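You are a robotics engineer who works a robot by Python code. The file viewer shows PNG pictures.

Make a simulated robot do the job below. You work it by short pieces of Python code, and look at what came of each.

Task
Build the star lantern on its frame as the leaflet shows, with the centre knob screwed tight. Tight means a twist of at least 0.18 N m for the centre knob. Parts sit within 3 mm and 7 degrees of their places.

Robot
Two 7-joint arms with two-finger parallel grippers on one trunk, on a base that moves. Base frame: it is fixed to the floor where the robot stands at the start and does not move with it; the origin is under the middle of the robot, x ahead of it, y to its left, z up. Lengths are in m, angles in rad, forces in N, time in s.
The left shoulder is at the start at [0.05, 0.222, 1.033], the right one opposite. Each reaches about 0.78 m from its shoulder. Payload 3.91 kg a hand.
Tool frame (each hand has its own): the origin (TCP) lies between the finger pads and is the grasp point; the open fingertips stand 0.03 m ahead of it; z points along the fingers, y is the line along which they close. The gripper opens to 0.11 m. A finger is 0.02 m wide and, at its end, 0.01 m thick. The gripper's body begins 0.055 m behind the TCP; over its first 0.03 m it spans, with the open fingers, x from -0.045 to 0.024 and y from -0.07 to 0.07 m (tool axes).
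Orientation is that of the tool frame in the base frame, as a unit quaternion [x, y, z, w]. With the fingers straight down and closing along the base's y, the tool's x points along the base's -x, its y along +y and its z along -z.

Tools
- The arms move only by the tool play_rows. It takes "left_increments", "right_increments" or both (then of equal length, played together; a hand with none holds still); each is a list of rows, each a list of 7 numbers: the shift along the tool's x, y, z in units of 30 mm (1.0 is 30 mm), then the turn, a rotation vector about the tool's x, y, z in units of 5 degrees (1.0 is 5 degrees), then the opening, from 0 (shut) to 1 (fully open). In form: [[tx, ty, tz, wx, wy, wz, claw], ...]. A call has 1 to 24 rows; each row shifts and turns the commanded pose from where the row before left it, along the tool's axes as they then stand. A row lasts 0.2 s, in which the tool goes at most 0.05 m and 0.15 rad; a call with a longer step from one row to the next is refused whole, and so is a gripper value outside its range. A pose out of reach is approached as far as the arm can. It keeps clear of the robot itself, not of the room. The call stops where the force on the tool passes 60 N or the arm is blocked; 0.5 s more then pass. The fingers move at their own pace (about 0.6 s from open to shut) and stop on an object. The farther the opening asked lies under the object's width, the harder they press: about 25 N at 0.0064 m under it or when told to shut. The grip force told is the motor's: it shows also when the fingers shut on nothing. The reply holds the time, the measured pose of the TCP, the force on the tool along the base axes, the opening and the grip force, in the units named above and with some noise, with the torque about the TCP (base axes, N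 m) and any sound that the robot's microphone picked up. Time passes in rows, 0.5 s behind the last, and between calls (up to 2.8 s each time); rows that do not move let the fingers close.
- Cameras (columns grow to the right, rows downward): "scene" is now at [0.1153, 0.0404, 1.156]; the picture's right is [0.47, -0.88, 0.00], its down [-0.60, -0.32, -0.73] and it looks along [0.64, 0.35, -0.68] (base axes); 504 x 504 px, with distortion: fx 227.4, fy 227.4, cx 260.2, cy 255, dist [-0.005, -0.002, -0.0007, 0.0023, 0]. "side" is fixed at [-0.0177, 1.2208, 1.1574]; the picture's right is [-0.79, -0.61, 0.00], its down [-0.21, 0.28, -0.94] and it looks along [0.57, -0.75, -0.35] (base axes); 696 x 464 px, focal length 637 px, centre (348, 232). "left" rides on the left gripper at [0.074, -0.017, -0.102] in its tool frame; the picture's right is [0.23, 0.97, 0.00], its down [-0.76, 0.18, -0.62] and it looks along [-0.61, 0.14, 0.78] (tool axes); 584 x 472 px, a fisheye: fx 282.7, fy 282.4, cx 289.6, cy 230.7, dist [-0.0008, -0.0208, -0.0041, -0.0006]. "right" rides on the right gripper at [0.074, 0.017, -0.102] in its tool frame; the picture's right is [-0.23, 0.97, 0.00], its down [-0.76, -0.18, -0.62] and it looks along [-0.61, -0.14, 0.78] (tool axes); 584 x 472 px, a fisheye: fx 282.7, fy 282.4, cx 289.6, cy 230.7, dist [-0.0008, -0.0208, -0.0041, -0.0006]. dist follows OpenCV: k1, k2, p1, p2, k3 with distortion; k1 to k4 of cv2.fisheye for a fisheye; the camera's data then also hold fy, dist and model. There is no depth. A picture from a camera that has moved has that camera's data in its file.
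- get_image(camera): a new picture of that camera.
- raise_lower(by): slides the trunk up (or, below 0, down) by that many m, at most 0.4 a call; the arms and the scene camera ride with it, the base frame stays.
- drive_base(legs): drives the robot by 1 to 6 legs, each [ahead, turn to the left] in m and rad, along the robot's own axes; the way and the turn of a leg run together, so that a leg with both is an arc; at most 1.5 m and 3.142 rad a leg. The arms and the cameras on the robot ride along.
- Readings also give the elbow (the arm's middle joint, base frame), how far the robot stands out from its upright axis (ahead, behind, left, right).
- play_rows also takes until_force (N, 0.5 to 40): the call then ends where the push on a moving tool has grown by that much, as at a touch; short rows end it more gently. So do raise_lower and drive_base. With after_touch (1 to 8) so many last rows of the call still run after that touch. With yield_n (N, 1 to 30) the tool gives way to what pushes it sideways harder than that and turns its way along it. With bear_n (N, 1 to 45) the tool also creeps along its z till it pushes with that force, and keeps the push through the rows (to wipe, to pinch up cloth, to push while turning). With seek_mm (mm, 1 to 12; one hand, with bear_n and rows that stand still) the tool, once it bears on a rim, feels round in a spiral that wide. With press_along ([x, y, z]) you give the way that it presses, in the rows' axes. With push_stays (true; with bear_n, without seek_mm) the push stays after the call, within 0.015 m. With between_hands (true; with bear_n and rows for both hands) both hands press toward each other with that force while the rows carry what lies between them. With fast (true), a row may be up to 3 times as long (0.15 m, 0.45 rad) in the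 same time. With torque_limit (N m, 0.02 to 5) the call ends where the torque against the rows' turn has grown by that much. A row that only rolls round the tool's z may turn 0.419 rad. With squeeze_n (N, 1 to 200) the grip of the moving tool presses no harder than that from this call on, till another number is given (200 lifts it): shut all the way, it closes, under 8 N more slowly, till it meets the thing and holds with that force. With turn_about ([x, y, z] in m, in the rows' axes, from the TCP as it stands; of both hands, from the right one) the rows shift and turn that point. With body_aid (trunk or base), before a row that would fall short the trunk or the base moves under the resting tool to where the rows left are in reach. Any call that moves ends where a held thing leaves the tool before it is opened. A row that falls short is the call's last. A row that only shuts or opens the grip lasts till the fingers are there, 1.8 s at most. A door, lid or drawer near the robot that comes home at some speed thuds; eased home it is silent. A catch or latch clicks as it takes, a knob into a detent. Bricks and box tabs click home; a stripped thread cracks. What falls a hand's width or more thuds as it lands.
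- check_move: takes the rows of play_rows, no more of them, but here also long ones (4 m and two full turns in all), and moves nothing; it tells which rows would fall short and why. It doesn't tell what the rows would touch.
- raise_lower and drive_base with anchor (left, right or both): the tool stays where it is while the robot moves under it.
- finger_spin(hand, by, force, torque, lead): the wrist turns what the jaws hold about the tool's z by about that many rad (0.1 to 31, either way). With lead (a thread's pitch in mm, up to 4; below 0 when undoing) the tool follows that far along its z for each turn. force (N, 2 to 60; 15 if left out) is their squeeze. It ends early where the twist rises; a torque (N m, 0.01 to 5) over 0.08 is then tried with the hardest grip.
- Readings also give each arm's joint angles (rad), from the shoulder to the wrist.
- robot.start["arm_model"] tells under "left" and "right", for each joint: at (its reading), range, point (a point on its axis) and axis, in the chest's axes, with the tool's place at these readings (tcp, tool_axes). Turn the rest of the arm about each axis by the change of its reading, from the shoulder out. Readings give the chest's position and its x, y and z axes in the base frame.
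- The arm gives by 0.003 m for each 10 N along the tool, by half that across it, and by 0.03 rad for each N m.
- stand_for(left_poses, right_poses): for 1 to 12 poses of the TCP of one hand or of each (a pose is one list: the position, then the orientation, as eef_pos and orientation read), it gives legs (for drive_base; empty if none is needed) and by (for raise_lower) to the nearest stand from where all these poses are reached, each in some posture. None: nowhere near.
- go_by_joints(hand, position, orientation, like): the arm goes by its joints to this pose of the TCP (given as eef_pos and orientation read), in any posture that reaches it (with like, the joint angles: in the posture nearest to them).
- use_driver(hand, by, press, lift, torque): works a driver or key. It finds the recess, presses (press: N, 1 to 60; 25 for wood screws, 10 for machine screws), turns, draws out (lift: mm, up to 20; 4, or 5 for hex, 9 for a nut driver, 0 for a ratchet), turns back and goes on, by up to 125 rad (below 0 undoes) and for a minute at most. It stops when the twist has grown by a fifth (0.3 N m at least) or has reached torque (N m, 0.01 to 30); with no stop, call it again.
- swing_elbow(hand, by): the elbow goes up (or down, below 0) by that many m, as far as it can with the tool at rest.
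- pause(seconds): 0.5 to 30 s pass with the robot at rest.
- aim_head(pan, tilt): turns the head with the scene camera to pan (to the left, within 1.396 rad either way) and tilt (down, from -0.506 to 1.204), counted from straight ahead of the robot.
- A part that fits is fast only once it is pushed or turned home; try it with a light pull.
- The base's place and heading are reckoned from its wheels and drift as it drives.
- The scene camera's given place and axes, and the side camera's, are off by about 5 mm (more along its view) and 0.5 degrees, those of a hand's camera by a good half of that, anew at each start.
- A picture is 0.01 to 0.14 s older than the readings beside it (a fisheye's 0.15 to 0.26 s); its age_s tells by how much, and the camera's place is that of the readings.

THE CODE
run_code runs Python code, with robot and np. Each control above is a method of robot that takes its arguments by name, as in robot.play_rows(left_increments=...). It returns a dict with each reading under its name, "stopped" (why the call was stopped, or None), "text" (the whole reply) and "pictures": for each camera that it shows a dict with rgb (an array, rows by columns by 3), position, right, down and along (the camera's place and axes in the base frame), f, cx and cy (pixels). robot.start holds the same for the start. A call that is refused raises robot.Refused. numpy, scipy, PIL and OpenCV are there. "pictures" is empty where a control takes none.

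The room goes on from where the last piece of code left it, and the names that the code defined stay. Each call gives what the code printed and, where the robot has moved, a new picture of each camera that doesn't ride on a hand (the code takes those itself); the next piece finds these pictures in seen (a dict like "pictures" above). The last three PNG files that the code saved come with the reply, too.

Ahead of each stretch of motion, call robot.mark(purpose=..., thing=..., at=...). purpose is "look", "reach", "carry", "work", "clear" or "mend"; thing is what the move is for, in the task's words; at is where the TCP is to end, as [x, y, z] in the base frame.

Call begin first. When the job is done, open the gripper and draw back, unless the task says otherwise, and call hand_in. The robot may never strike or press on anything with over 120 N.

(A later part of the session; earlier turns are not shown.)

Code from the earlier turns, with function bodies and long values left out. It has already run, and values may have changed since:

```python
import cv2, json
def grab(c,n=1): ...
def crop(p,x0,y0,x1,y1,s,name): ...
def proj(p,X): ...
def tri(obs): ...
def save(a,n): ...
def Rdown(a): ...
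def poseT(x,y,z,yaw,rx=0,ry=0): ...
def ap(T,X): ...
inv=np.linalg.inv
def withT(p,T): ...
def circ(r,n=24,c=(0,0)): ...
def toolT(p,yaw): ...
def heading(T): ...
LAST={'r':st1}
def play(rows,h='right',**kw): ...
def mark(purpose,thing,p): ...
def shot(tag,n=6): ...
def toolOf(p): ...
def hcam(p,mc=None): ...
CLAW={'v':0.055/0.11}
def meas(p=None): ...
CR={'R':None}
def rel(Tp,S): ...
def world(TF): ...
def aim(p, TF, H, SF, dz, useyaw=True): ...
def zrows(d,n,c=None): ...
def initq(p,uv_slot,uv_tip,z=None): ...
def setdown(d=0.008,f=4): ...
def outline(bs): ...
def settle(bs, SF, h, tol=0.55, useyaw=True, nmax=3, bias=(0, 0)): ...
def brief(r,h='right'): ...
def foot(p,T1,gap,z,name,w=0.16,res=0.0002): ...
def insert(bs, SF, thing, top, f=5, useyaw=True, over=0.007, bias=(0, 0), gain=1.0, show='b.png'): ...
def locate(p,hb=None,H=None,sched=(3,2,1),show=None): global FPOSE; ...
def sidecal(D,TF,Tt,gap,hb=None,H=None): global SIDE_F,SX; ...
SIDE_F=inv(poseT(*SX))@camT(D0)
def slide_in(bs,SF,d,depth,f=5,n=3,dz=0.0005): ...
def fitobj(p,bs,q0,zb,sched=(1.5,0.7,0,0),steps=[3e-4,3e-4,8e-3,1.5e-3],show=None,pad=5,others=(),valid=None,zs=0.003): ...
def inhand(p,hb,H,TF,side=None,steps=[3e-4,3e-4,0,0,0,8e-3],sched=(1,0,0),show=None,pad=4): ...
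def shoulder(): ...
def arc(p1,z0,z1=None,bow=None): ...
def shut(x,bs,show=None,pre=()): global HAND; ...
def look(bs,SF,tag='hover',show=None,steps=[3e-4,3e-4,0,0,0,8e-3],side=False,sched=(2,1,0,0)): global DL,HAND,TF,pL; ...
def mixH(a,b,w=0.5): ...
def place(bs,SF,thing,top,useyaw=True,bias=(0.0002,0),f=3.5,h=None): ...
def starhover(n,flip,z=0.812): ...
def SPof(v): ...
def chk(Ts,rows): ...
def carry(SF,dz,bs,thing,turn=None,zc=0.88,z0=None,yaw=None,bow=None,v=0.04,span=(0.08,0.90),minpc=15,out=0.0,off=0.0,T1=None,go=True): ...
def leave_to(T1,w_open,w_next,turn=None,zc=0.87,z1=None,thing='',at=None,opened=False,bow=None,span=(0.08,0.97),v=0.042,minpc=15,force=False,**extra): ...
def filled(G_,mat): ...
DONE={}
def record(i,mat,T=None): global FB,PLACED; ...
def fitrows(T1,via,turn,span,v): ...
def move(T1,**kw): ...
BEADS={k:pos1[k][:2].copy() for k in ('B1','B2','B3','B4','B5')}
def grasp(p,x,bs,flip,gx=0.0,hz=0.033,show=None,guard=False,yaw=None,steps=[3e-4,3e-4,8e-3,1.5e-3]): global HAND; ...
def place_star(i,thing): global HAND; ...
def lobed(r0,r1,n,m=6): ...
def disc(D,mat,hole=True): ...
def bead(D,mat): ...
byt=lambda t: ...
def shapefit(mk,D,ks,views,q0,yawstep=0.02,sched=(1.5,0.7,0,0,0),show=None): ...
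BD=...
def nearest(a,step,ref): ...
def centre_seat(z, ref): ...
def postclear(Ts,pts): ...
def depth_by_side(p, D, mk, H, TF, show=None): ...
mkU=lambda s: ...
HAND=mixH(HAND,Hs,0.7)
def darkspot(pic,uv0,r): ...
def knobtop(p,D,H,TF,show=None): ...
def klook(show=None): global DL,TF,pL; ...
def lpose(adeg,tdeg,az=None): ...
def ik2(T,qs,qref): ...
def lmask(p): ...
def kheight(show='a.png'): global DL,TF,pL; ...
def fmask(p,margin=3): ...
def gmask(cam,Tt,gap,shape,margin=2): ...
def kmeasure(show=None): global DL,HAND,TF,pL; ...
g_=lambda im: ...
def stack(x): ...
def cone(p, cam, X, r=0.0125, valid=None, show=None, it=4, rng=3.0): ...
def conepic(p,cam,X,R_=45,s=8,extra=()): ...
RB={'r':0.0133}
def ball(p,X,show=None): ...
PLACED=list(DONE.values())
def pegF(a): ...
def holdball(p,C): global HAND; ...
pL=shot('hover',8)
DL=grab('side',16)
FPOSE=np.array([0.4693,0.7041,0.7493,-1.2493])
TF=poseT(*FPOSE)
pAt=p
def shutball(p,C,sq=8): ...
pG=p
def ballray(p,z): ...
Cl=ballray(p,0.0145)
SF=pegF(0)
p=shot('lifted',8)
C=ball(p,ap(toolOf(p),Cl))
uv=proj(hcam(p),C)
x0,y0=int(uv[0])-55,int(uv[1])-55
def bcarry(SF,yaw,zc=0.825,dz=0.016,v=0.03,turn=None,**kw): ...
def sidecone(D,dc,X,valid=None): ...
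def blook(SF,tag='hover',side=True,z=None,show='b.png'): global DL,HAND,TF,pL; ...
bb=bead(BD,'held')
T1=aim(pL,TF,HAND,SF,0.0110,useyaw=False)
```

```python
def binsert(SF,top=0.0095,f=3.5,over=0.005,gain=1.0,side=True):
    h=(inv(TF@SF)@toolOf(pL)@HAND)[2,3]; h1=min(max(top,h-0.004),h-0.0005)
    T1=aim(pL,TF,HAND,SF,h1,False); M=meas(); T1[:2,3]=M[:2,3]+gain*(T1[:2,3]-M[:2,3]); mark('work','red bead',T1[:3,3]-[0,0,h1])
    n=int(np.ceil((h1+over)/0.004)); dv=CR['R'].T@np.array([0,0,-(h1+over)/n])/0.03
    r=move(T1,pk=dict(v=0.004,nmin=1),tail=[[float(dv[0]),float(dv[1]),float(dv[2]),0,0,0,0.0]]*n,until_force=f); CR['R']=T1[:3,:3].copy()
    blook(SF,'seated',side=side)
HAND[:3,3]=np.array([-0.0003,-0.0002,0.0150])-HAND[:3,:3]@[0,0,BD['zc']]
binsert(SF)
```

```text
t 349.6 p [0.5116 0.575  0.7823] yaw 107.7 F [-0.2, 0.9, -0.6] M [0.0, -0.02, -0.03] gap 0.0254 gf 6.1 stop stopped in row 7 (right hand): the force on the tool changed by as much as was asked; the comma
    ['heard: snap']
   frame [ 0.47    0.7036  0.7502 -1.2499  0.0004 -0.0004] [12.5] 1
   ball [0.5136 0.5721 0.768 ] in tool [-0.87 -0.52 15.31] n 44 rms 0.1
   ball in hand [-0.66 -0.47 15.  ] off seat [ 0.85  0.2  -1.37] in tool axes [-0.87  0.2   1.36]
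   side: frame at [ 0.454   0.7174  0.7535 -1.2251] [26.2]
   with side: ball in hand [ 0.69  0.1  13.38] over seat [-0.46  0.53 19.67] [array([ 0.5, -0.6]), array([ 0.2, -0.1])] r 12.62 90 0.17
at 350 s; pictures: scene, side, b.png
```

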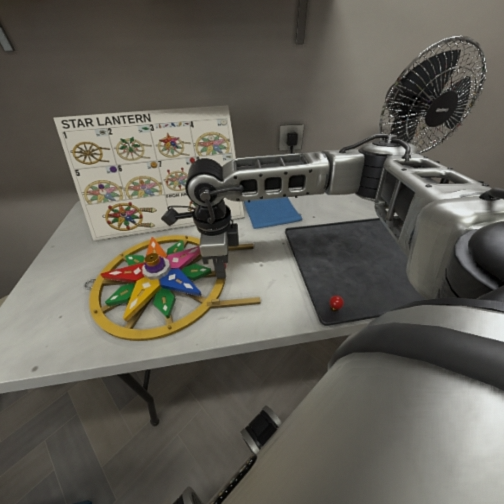

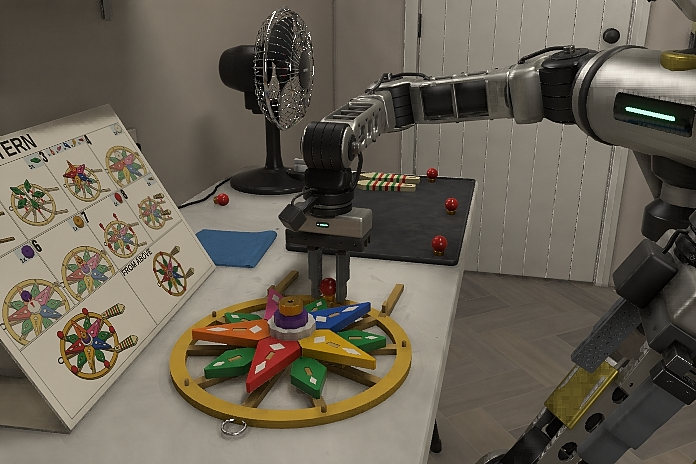

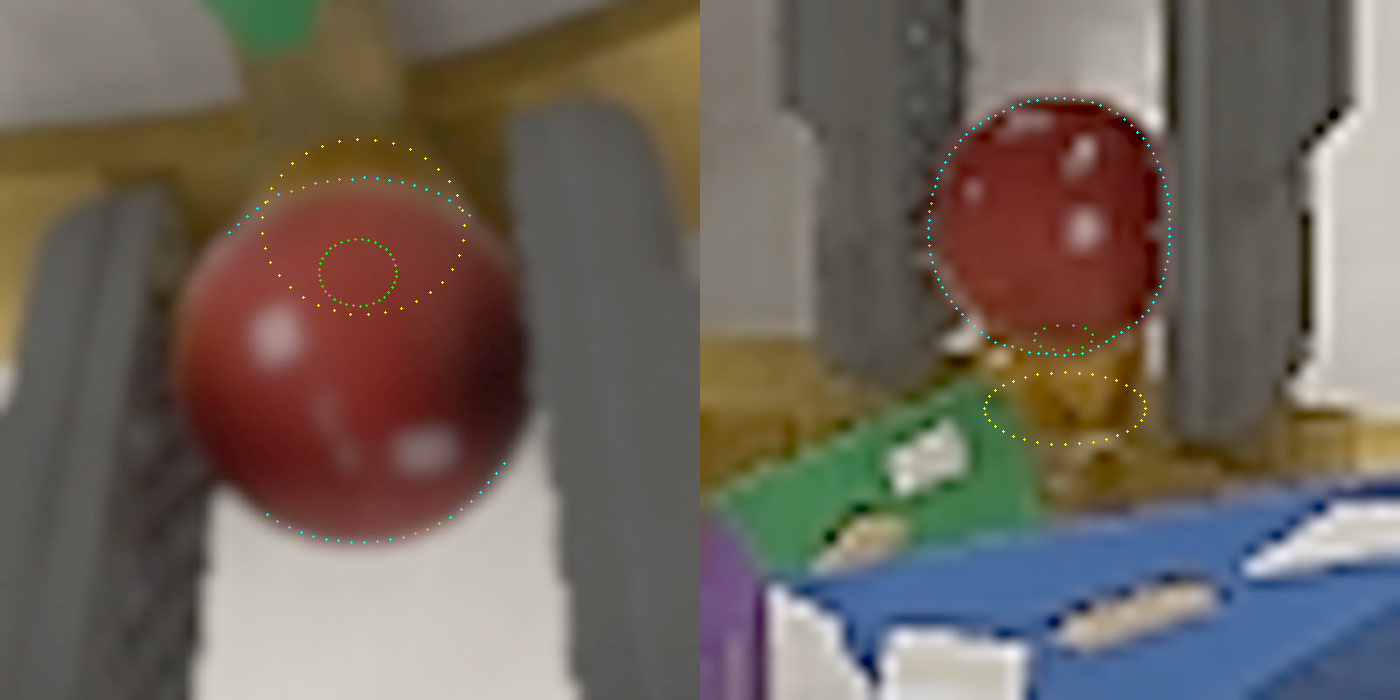

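```python
HAND[:3,3]=np.array([0.0002,-0.0002,0.0137])-HAND[:3,:3]@[0,0,BD['zc']]
mark('work','red bead',meas()[:3,3]+[0,0,0.002])
r=play(zrows(-0.003,3)+[[0,0,0,0,0,0,0.0]]*2,until_force=2.0); print(r.get('right_mean force'))
blook(SF,'pulled')
```

```text
t 350.8 p [0.5122 0.5741 0.7824] yaw 107.7 F [-0.5, -0.3, -2.9] M [0.01, -0.03, -0.06] gap 0.0254 gf 6.7 stop stopped in row 3 (right hand): the force on the tool changed by as much as was asked; the comma
None
   frame [ 0.4697  0.704   0.7498 -1.2536  0.0002 -0.0015] [12.9] 0
   ball [0.5128 0.5712 0.7663] in tool [-2.08 -0.83 16.84] n 45 rms 0.12
   ball in hand [-0.04 -0.34 13.7 ] off seat [0.19 0.29 0.11] in tool axes [-0.19  0.29 -0.11]
   side: frame at [ 0.4537  0.7171  0.7535 -1.2283] [26.3]
   with side: ball in hand [ 1.36  0.59 12.64] over seat [-1.19  0.96 20.59] [array([ 1.2, -1.4]), array([ 0.6, -0.3])] r 11.05 63 0.09
at 351 s; pictures: scene, side, b.png
```

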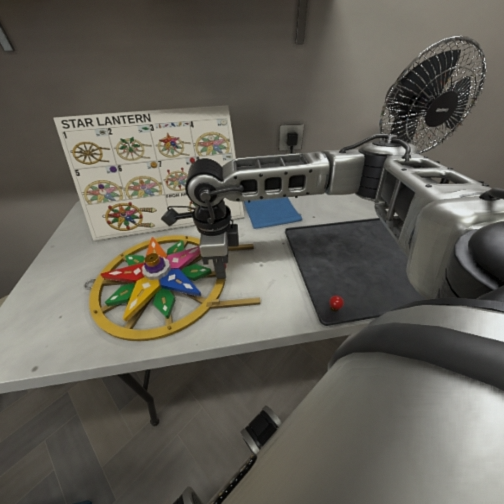

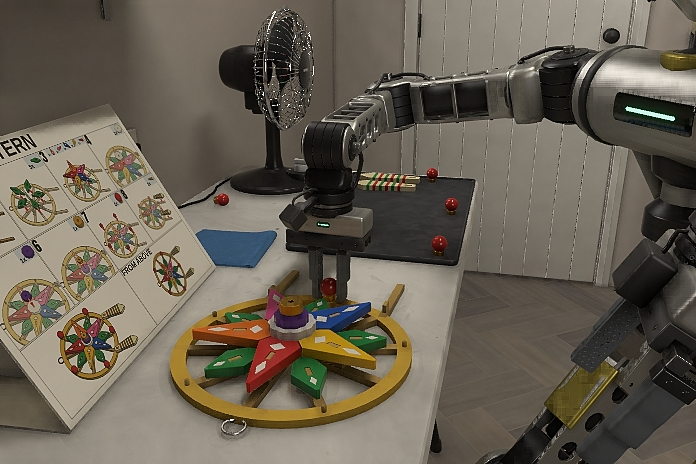

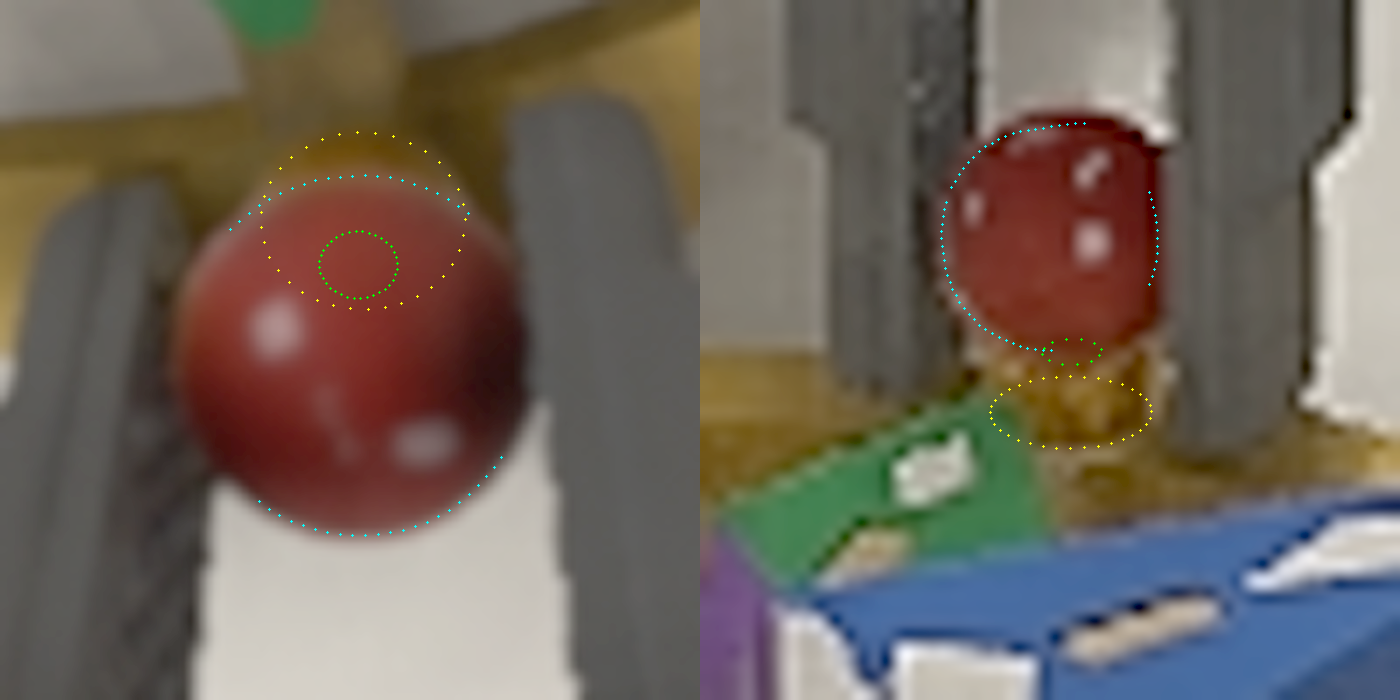

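```python
ONPEG=[]
def notebead(a):
    global PLACED
    ONPEG.append(a); DONE['bead%d'%a]=(pegF(a),bead(BD,'bead%d'%a),2); PLACED=list(DONE.values())
def ballclear(Ts,gap,skip=()):
    Cs={a:ap(poseT(*FPOSE)@pegF(a),[0,0,BD['zc']]) for a in ONPEG}; Cs.update({k:np.r_[b,0.763] for k,b in BEADS.items()}); out={}
    for k,C in Cs.items():
        best=9
        for A,B_ in zip(Ts[:-1],Ts[1:]):
            for t in np.linspace(0,1,8):
                l=ap(inv(A),C)*(1-t)+ap(inv(B_),C)*t; l[1]=abs(l[1])
                for lo,hi in (([-0.01,gap/2,-0.06],[0.01,gap/2+0.014,0.03]),([-0.045,0,-0.2],[0.024,0.07,-0.055])):
                    best=min(best,np.linalg.norm(l-np.clip(l,lo,hi))-0.0135)
        if best<0.03: out[k]=round(best*1000,1)
    return out
notebead(0); CR['R']=Rdown(heading(meas()))
BEADS['B3']=tri([(hcam(q),proj(hcam(q),hcam(q)['position']+cone(q,hcam(q),np.r_[BEADS['B3'],0.763],valid=fmask(q,2))[0])) for q in (byt('overB2'),)]+[(dict(position=np.r_[BEADS['B3'],1.0],right=np.array([0,-1.,0]),down=np.array([-1.,0,0]),along=np.array([0,0,-1.]),f=100,cx=0,cy=0),np.zeros(2))])[0][:2]; print(BEADS['B3'])
T1=toolT([*BEADS['B3'],0.7435+0.034+0.045],np.deg2rad(48))
via=arc(T1[:3,3],0.88,0.86); pk,Ts,rows,ex=fitrows(T1,via,None,(0.12,0.97),0.042); print(ballclear(Ts,0.041))
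im=foot(byt('overB2'),T1,0.041,0.7495,'a.png',w=0.12)
r=leave_to(T1,0.041,0.041,zc=0.88,z1=0.86,thing='red bead',at=[*BEADS['B3'],0.7785],span=(0.12,0.97))
p=shot('overB3',8); C=ball(p,np.r_[BEADS['B3'],0.763]); Tg=toolT(np.r_[C[:2],0.7785],np.deg2rad(48)); foot(p,Tg,0.041,0.7495,'b.png',w=0.12)
```

```text
[0.5569 0.1098]
{0: np.float64(6.7), 'B3': np.float64(22.4)}
   rows 17 0.13 {} post clearance 129.9 
t 351.1 p [0.512  0.5745 0.7829] yaw 107.7 F [0.4, 0.0, -1.3] M [-0.01, -0.04, -0.03] gap 0.0407 gf 0.0 stop 
t 354.6 p [0.558  0.1089 0.8178] yaw 48.3 F [0.6, -0.4, 0.6] M [0.03, 0.0, -0.02] gap 0.0407 gf 0.0 stop 
   q [1.452, 2.541, -1.655, 2.164, -1.567, 1.382, -0.283]
   ball [0.5565 0.109  0.7646] in tool [-0.61 -2.06 55.5 ] n 90 rms 0.09
at 355 s; pictures: scene, side, a.png, b.png
```

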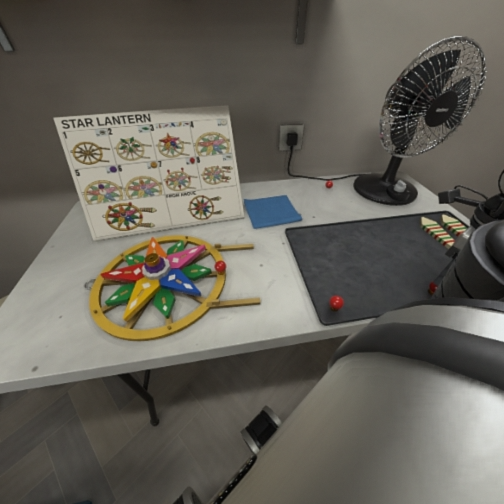

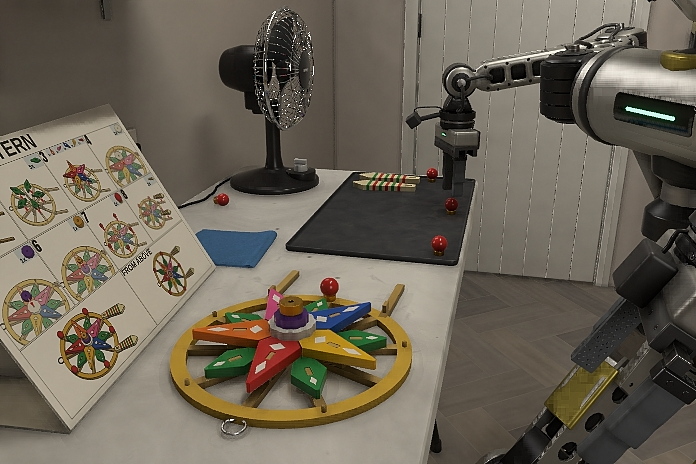

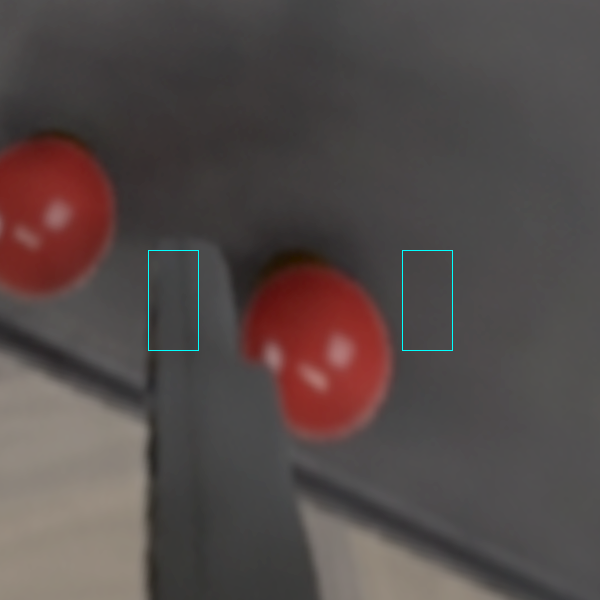

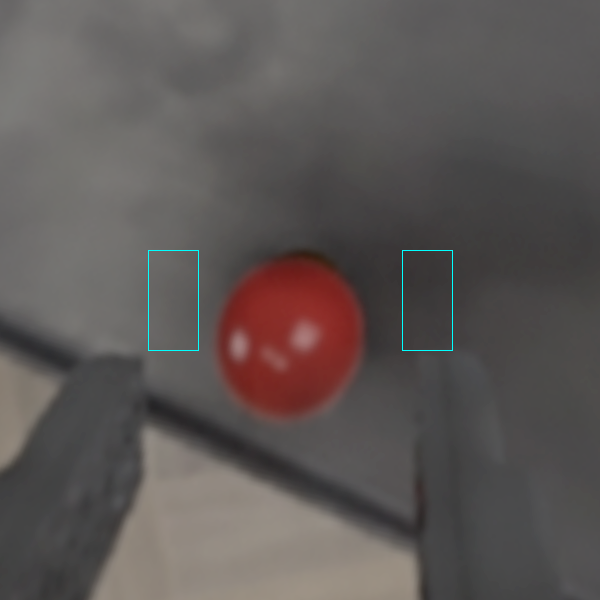

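```python
RB['r']=0.01323
def bpick(Tg,C,name,guard=False):
    global pG,pAt
    r=move(Tg,via=[Tg[:3,3]-0.02*Tg[:3,2]],pk=dict(v=0.012),hold=1,**({'until_force':5} if guard else {}))
    if r['stopped']: return False
    pAt=shot('atB',8); C=ball(pAt,C); l=ap(inv(toolOf(pAt)),C); i1=conepic(pAt,hcam(pAt),C,R_=55,s=6)
    if abs(l[0])>0.004 or abs(l[1])>0.005 or l[2]>0.019: save(i1,'b.png'); return False
    pG=shutball(pAt,C); C=ball(pG,C); Cl=ballray(pG,l[2]); holdball(pG,ap(toolOf(pG),Cl)); print('   in hand',Cl*1000); BEADS.pop(name,None)
    save(np.hstack([i1,conepic(pG,hcam(pG),C,R_=55,s=6)]),'a.png'); return 0.024<LAST['r']['right_finger_gap']<0.028
ok=bpick(Tg,C,'B3'); print(ok)
SF=pegF(216)
if ok: r=carry(SF,0.016,bb,'red bead',yaw=np.deg2rad(144),zc=0.885,z0=0.85,v=0.034,go=False)
```

```text
t 355.9 p [0.5558 0.1125 0.7758] yaw 48.3 F [-0.2, -0.4, -0.3] M [-0.02, -0.01, 0.01] gap 0.0407 gf 0.1 stop 
   ball [0.5587 0.1111 0.7621] in tool [ 0.89  1.95 13.98] n 90 rms 0.14
t 357.8 p [0.5573 0.1113 0.7757] yaw 48.4 F [-0.9, 0.3, 0.0] M [0.02, 0.01, 0.03] gap 0.0258 gf 6.2 stop 
   ball [0.5591 0.1104 0.7663] in tool [1.26 0.22 9.79] n 41 rms 0.08
   in hand [-1.5156 -0.437  13.978 ]
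True
   rows 24 0.26 {} post clearance 31.1
at 358 s; pictures: scene, side, a.png
```

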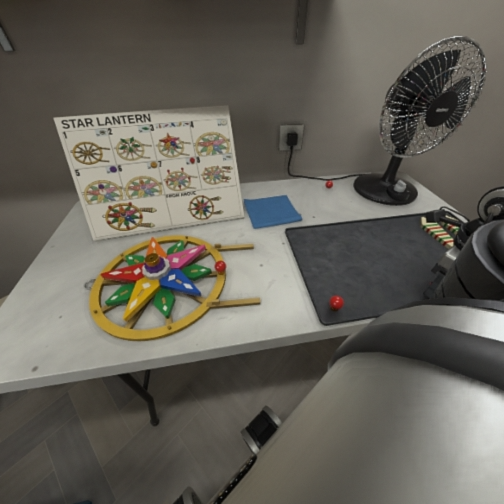

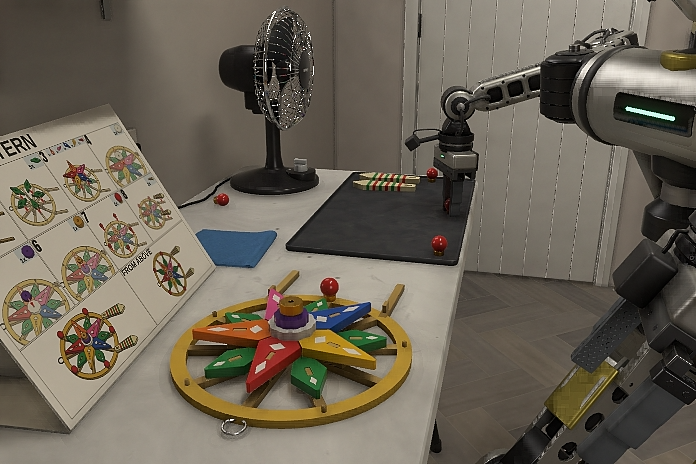

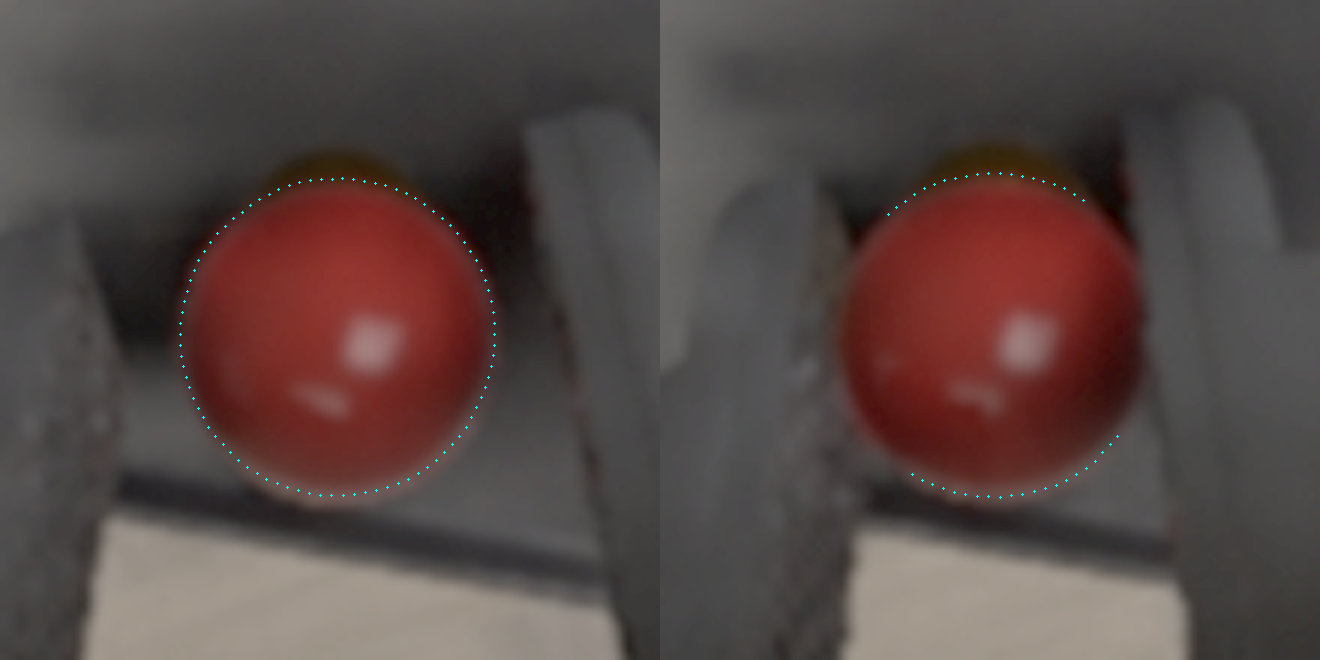

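```python
if bcarry(SF,144,zc=0.885,z0=0.85,v=0.034): blook(SF)
```

```text
rows 24 0.26 {} post clearance 31.1 
t 362.7 p [0.3553 0.7856 0.8049] yaw 144.0 F [-0.2, -0.4, -0.5] M [-0.01, 0.0, 0.02] gap 0.0257 gf 6.2 stop 
   q [1.436, 0.035, -1.489, 1.119, -1.735, 1.573, -0.494]
   frame [ 0.4703  0.7034  0.7508 -1.2534 -0.0009  0.0021] [8.9] 4
   ball [0.3578 0.7824 0.7935] in tool [-2.01 -0.54 14.18] n 43 rms 0.17
   ball in hand [-1.87 -0.51 13.98] off seat [ 0.9  -1.12 23.22] in tool axes [ -0.04  -1.15 -23.24]
   side: frame at [ 0.4535  0.717   0.7535 -1.2293] [23.1]
   with side: ball in hand [-0.96 -0.65 12.78] over seat [ 0.27 -2.17 43.81] [array([-0.7, -0.1]), array([-0.4, -0. ])] r 13.17 83 0.26
at 363 s; pictures: scene, side, b.png
```

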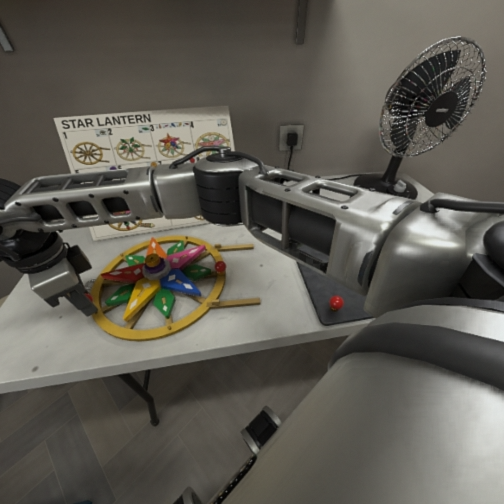

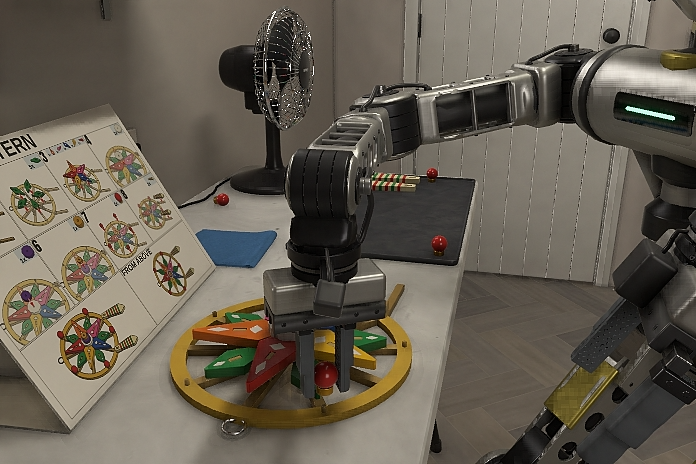

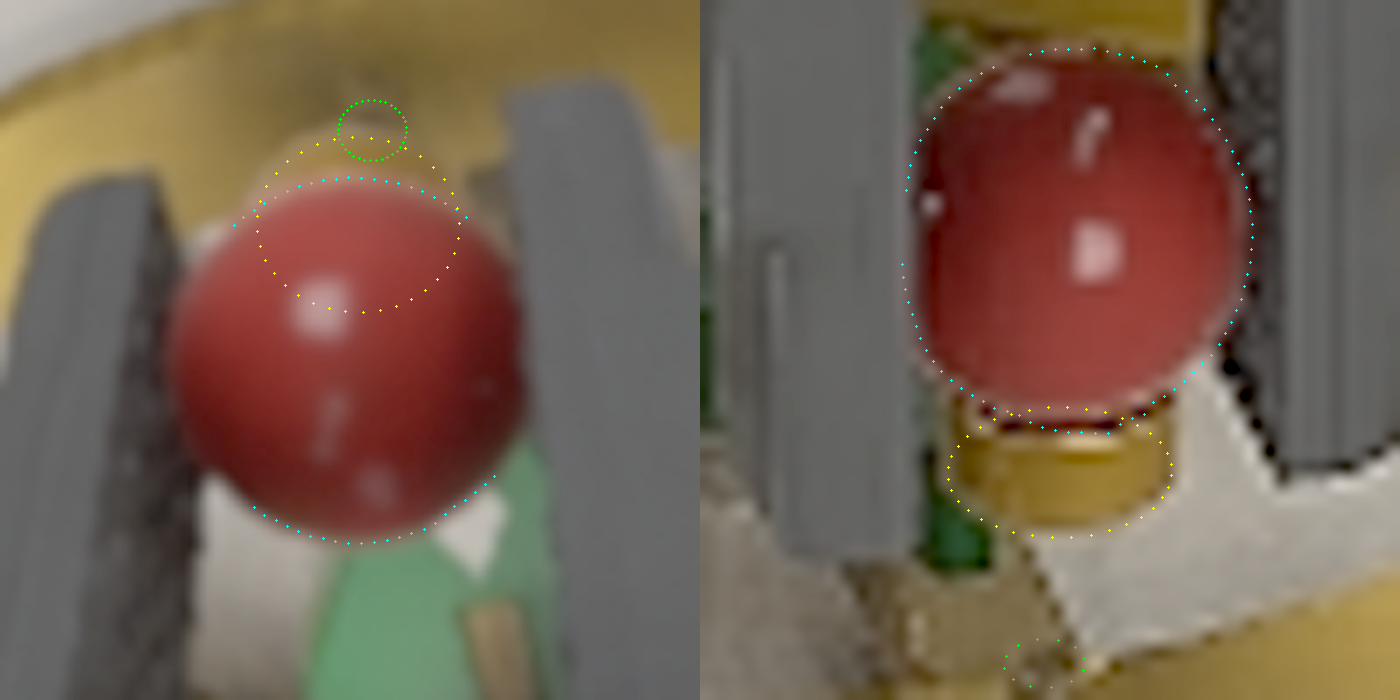

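```python
def setz(z,y=None):
    Cl=ballray(pL,z)
    if y is not None: Cl[1]=y
    HAND[:3,3]=Cl-HAND[:3,:3]@[0,0,BD['zc']]; print('   ball in hand',(Cl*1000).round(2),'off seat',rel(toolOf(pL)@HAND,TF@SF)[0])
setz(0.0131,-0.0003)
T1=aim(pL,TF,HAND,SF,0.0110,useyaw=False); r=move(T1,pk=dict(v=0.005),hold=1)
blook(SF,'low')
```

```text
ball in hand [-1.29 -0.3  13.1 ] off seat [ 0.31 -1.31 24.11]
t 364.0 p [0.3561 0.7879 0.7923] yaw 144.0 F [0.5, 0.3, -0.3] M [0.02, -0.01, 0.0] gap 0.0257 gf 6.1 stop 
   frame [ 0.4698  0.7051  0.749  -1.249  -0.0012  0.0017] [8.4] 1
   ball [0.3584 0.7859 0.7792] in tool [-2.   -0.45 14.14] n 44 rms 0.15
   ball in hand [-1.3  -0.28 13.1 ] off seat [-1.34  0.74 11.62] in tool axes [  0.66   1.53 -11.61]
   side: frame at [ 0.4534  0.717   0.7535 -1.2285] [23.4]
   with side: ball in hand [-2.33 -1.   14.88] over seat [-0.08  0.39 29.23] [array([-0.9, -0.1]), array([-0.5, -0. ])] r 13.19 84 0.28
at 364 s; pictures: scene, side, b.png
```

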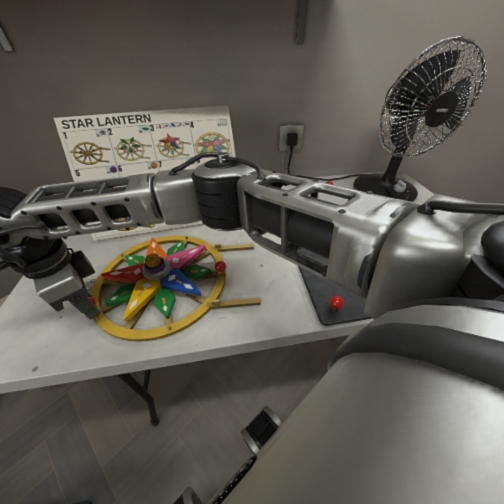

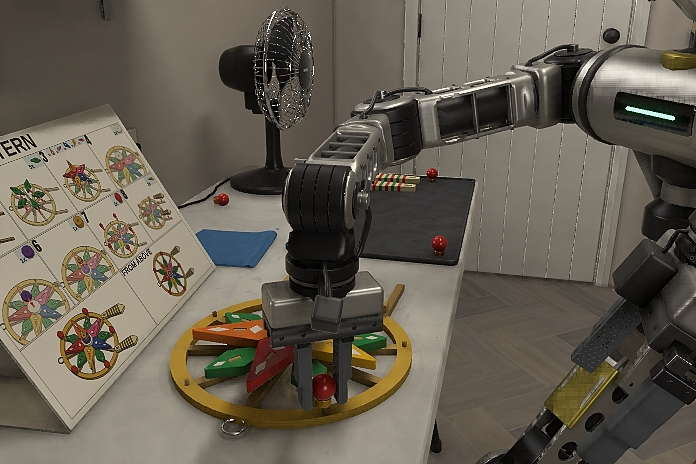

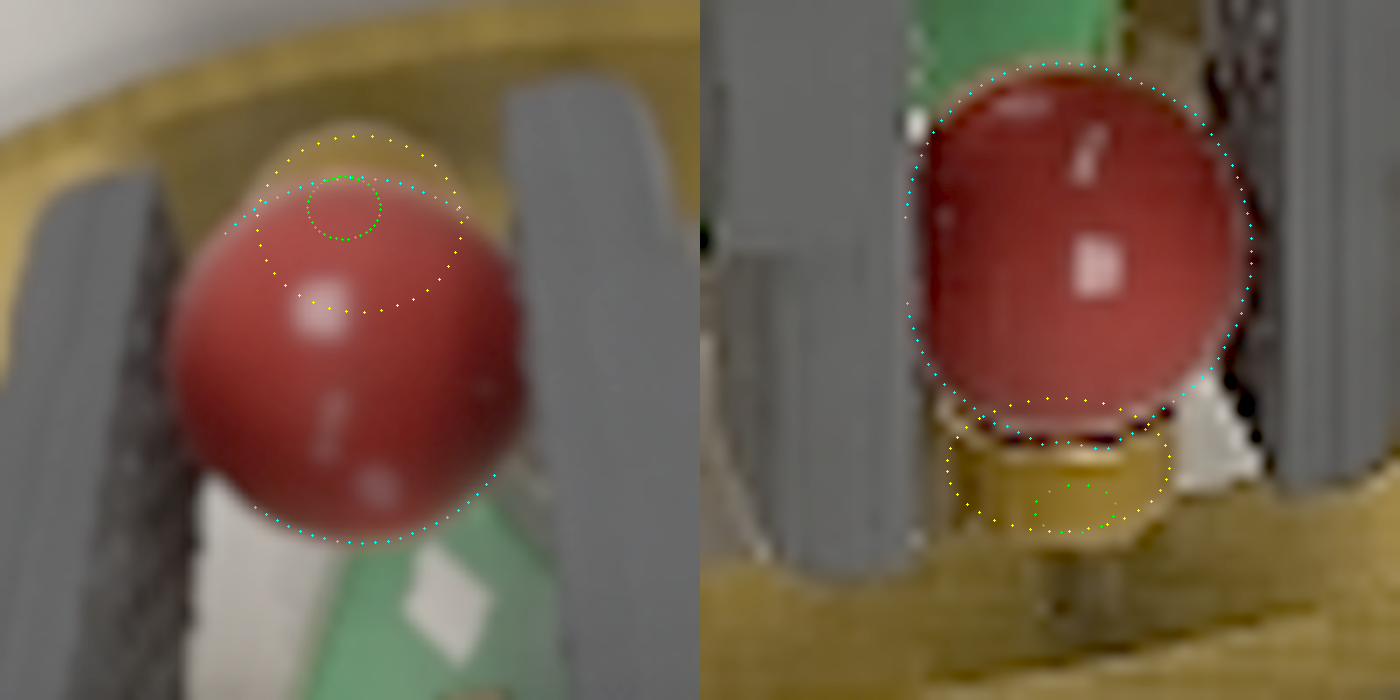

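```python
setz(0.0137,-0.0005); binsert(SF)
```

```text
ball in hand [-1.7 -0.5 13.7] off seat [-0.89  0.8  11.02]
t 365.9 p [0.3557 0.7867 0.7816] yaw 144.0 F [-0.1, 0.1, -1.3] M [0.02, -0.01, 0.01] gap 0.0257 gf 6.3 stop stopped in row 6 (right hand): the force on the tool changed by as much as was asked; the comma
    ['heard: snap']
   frame [ 0.4678  0.7048  0.75   -1.2461 -0.001   0.0015] [8.7] 2
   ball [0.3566 0.7837 0.7679] in tool [-2.46 -0.61 14.29] n 43 rms 0.16
   ball in hand [-2.06 -0.52 13.7 ] off seat [ 0.54  0.89 -1.14] in tool axes [-0.96  0.4   1.14]
   side: frame at [ 0.453   0.7168  0.7535 -1.2252] [22.8]
   with side: ball in hand [-1.47 -0.86 13.05] over seat [ 0.3  -0.12 18.9 ] [array([-0.9, -0.1]), array([-0.5, -0. ])] r 13.14 84 0.21
at 366 s; pictures: scene, side, b.png
```

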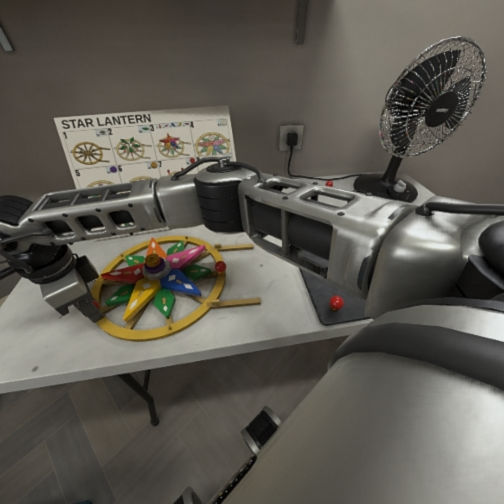

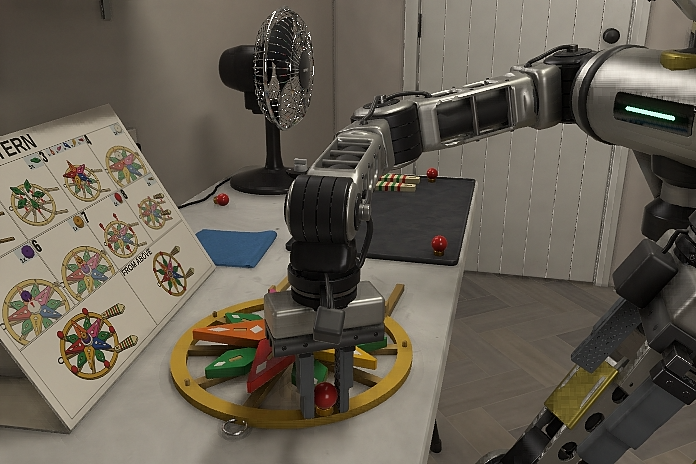

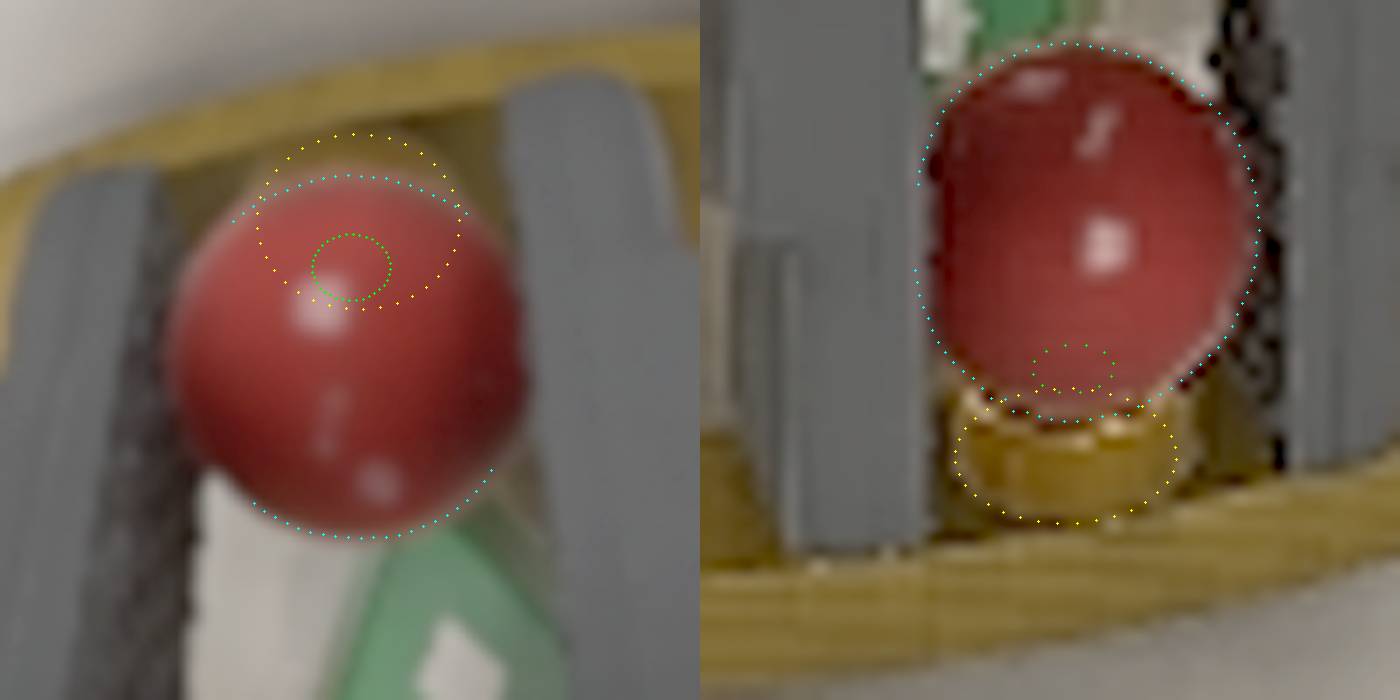

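```python
def pull(thing='red bead'):
    mark('work',thing,meas()[:3,3]+[0,0,0.002]); dv=CR['R'].T@np.array([0,0,0.001])/0.03
    return play([[float(dv[0]),float(dv[1]),float(dv[2]),0,0,0,0.0]]*4+[[0,0,0,0,0,0,0.0]],until_force=2.0)
r=pull(); notebead(216)
pp=byt('overPurple'); C5=ball(pp,np.r_[BEADS['B5'],0.763]); BEADS['B5']=C5[:2]
save(np.hstack([foot(pp,toolT(np.r_[C5[:2],0.78],np.deg2rad(a)),0.039,0.7505,None,w=0.11) for a in (22,70,112)]),'a.png')
```

```text
t 367.0 p [0.3539 0.788  0.7846] yaw 144.0 F [0.6, -0.3, -2.8] M [-0.02, 0.05, 0.04] gap 0.0257 gf 6.3 stop 
   ball [ 0.7054 -0.0788  0.7663] in tool [50.04 -8.18 55.  ] n 90 rms 0.06
at 367 s; pictures: scene, side, a.png
```

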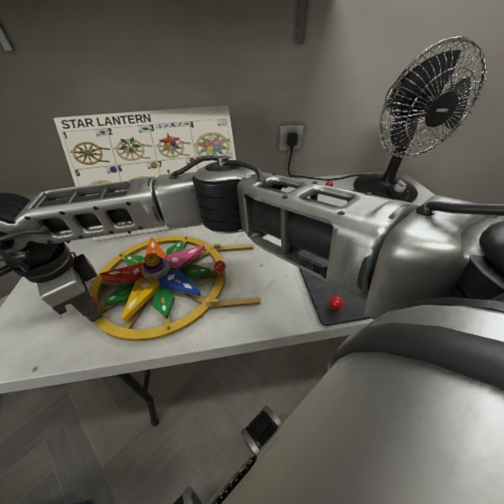

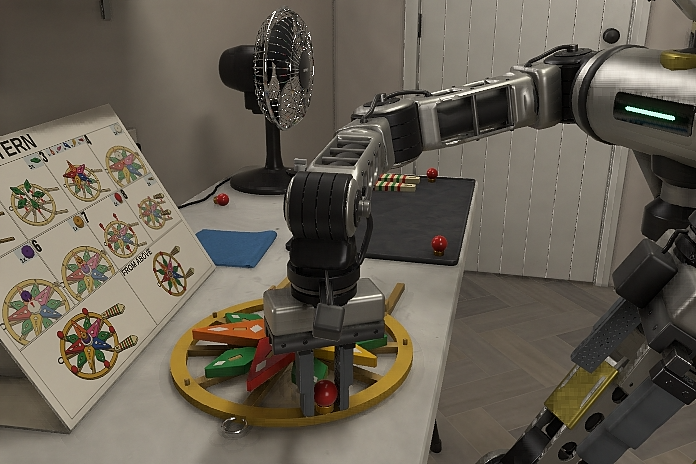

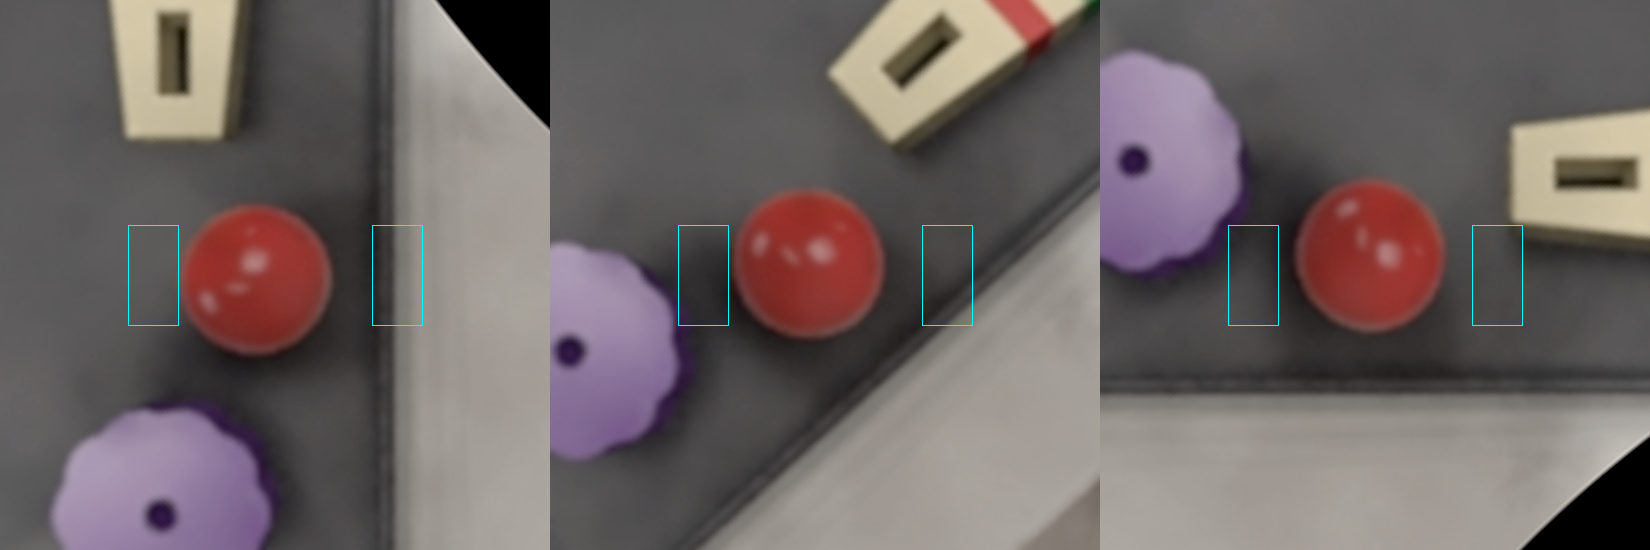

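```python
CR['R']=Rdown(heading(meas()))
def letgo(w,down=0.0):
    mark('clear','red bead',meas()[:3,3]+[0,0,0.03]); dv=CR['R'].T@np.array([0,0,-down])/0.03
    pre=[[float(dv[0]),float(dv[1]),float(dv[2]),0,0,0,0.0],[0,0,0,0,0,0,0.0]] if down>0 else []
    CLAW['v']=w/0.11; return play(pre+[[0,0,0,0,0,0,CLAW['v']]])
T1=toolT([*BEADS['B5'],0.7435+0.034+0.040],np.deg2rad(100))
via=arc(T1[:3,3],0.91,0.86); pk,Ts,rows,ex=fitrows(T1,via,None,(0.12,0.97),0.042); print(ballclear(Ts,0.040),len(rows),ex,postclear(Ts,np.zeros((1,3))),chk(Ts,rows))
letgo(0.040,0.0025)
r=leave_to(T1,0.040,0.038,zc=0.91,z1=0.86,thing='red bead',at=[*BEADS['B5'],0.7785],span=(0.12,0.97),opened=True)
p=shot('overB5',8); C=ball(p,np.r_[BEADS['B5'],0.763]); save(np.hstack([foot(p,toolT(np.r_[C[:2],0.7785],np.deg2rad(100)),0.038,z,None,w=0.12) for z in (0.7495,0.7555)]),'b.png')
```

```text
{216: np.float64(5.4), 'B5': np.float64(18.1)} 24 {'fast': True} 64.1 every row is in reach
t 367.9 p [0.3542 0.7868 0.7837] yaw 144.0 F [0.1, -0.5, -0.8] M [0.01, 0.03, 0.02] gap 0.0397 gf 0.1 stop 
   rows 24 0.3 {'fast': True} post clearance 64.1 
t 373.0 p [ 0.7094 -0.0752  0.8073] yaw 100.4 F [0.0, 0.2, -0.2] M [-0.01, 0.01, 0.01] gap 0.0378 gf 0.1 stop 
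   q [1.555, 2.086, -1.728, 0.923, -1.452, 1.443, -1.983]
   ball [ 0.7075 -0.0793  0.7654] in tool [-3.08 -3.71 44.17] n 90 rms 0.07
at 373 s; pictures: scene, side, b.png
```

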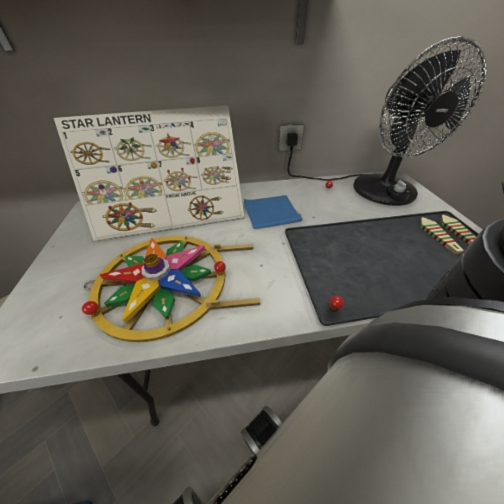

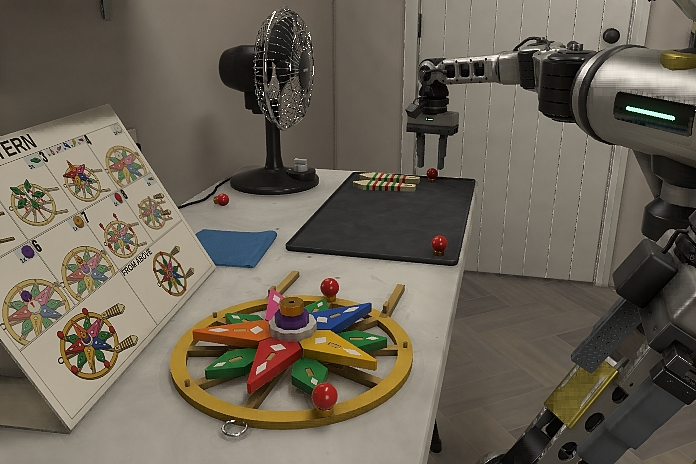

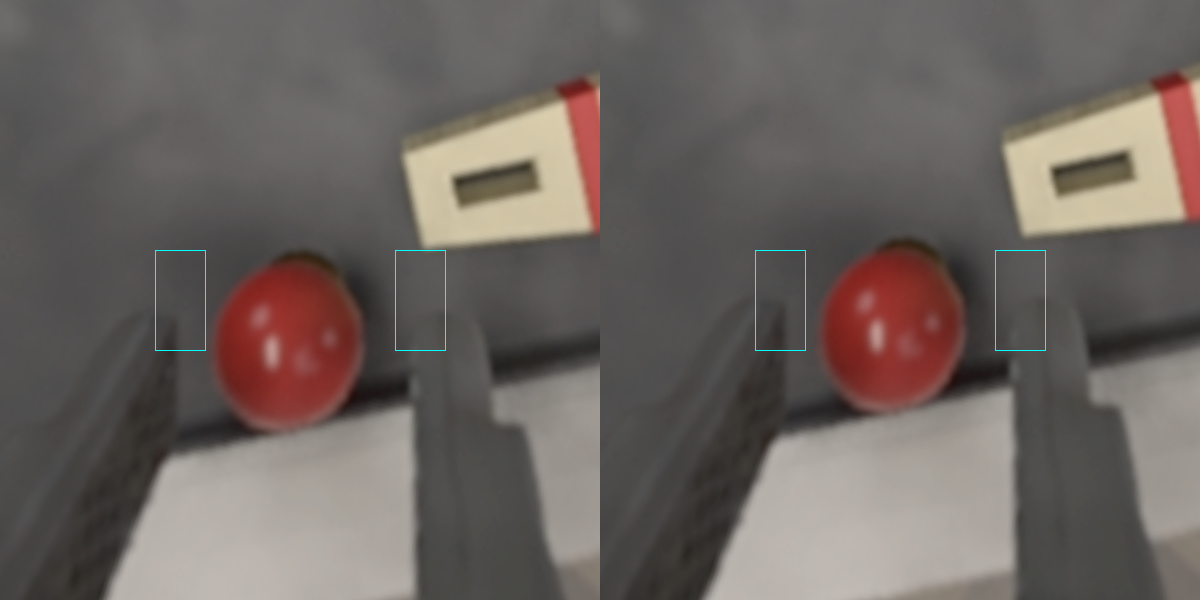

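```python
Tg=toolT(C+[0,0,0.0155],np.deg2rad(100)); Tg[:3,3]-=0.0007*Tg[:3,1]
ok=bpick(Tg,C,'B5',guard=True); print(ok)
SF=pegF(72)
if ok: r=carry(SF,0.016,bb,'red bead',yaw=np.deg2rad(180),zc=0.845,z0=0.85,v=0.034,go=False)
```

```text
t 374.8 p [ 0.7043 -0.0794  0.7795] yaw 100.3 F [0.2, 0.6, -0.9] M [0.01, -0.02, 0.01] gap 0.0378 gf 0.1 stop 
   ball [ 0.7079 -0.0819  0.7643] in tool [-0.41  0.71 16.14] n 83 rms 0.09
t 376.3 p [ 0.7044 -0.0794  0.7795] yaw 100.3 F [-0.5, 0.3, -0.2] M [-0.01, -0.02, 0.02] gap 0.0257 gf 6.8 stop 
   ball [ 0.7068 -0.0819  0.7635] in tool [-0.33 -0.46 16.94] n 43 rms 0.11
   in hand [ 0.1857 -0.337  16.1375]
True
   rows 25 0.3 {} post clearance 123.9
at 376 s; pictures: scene, side, a.png
```

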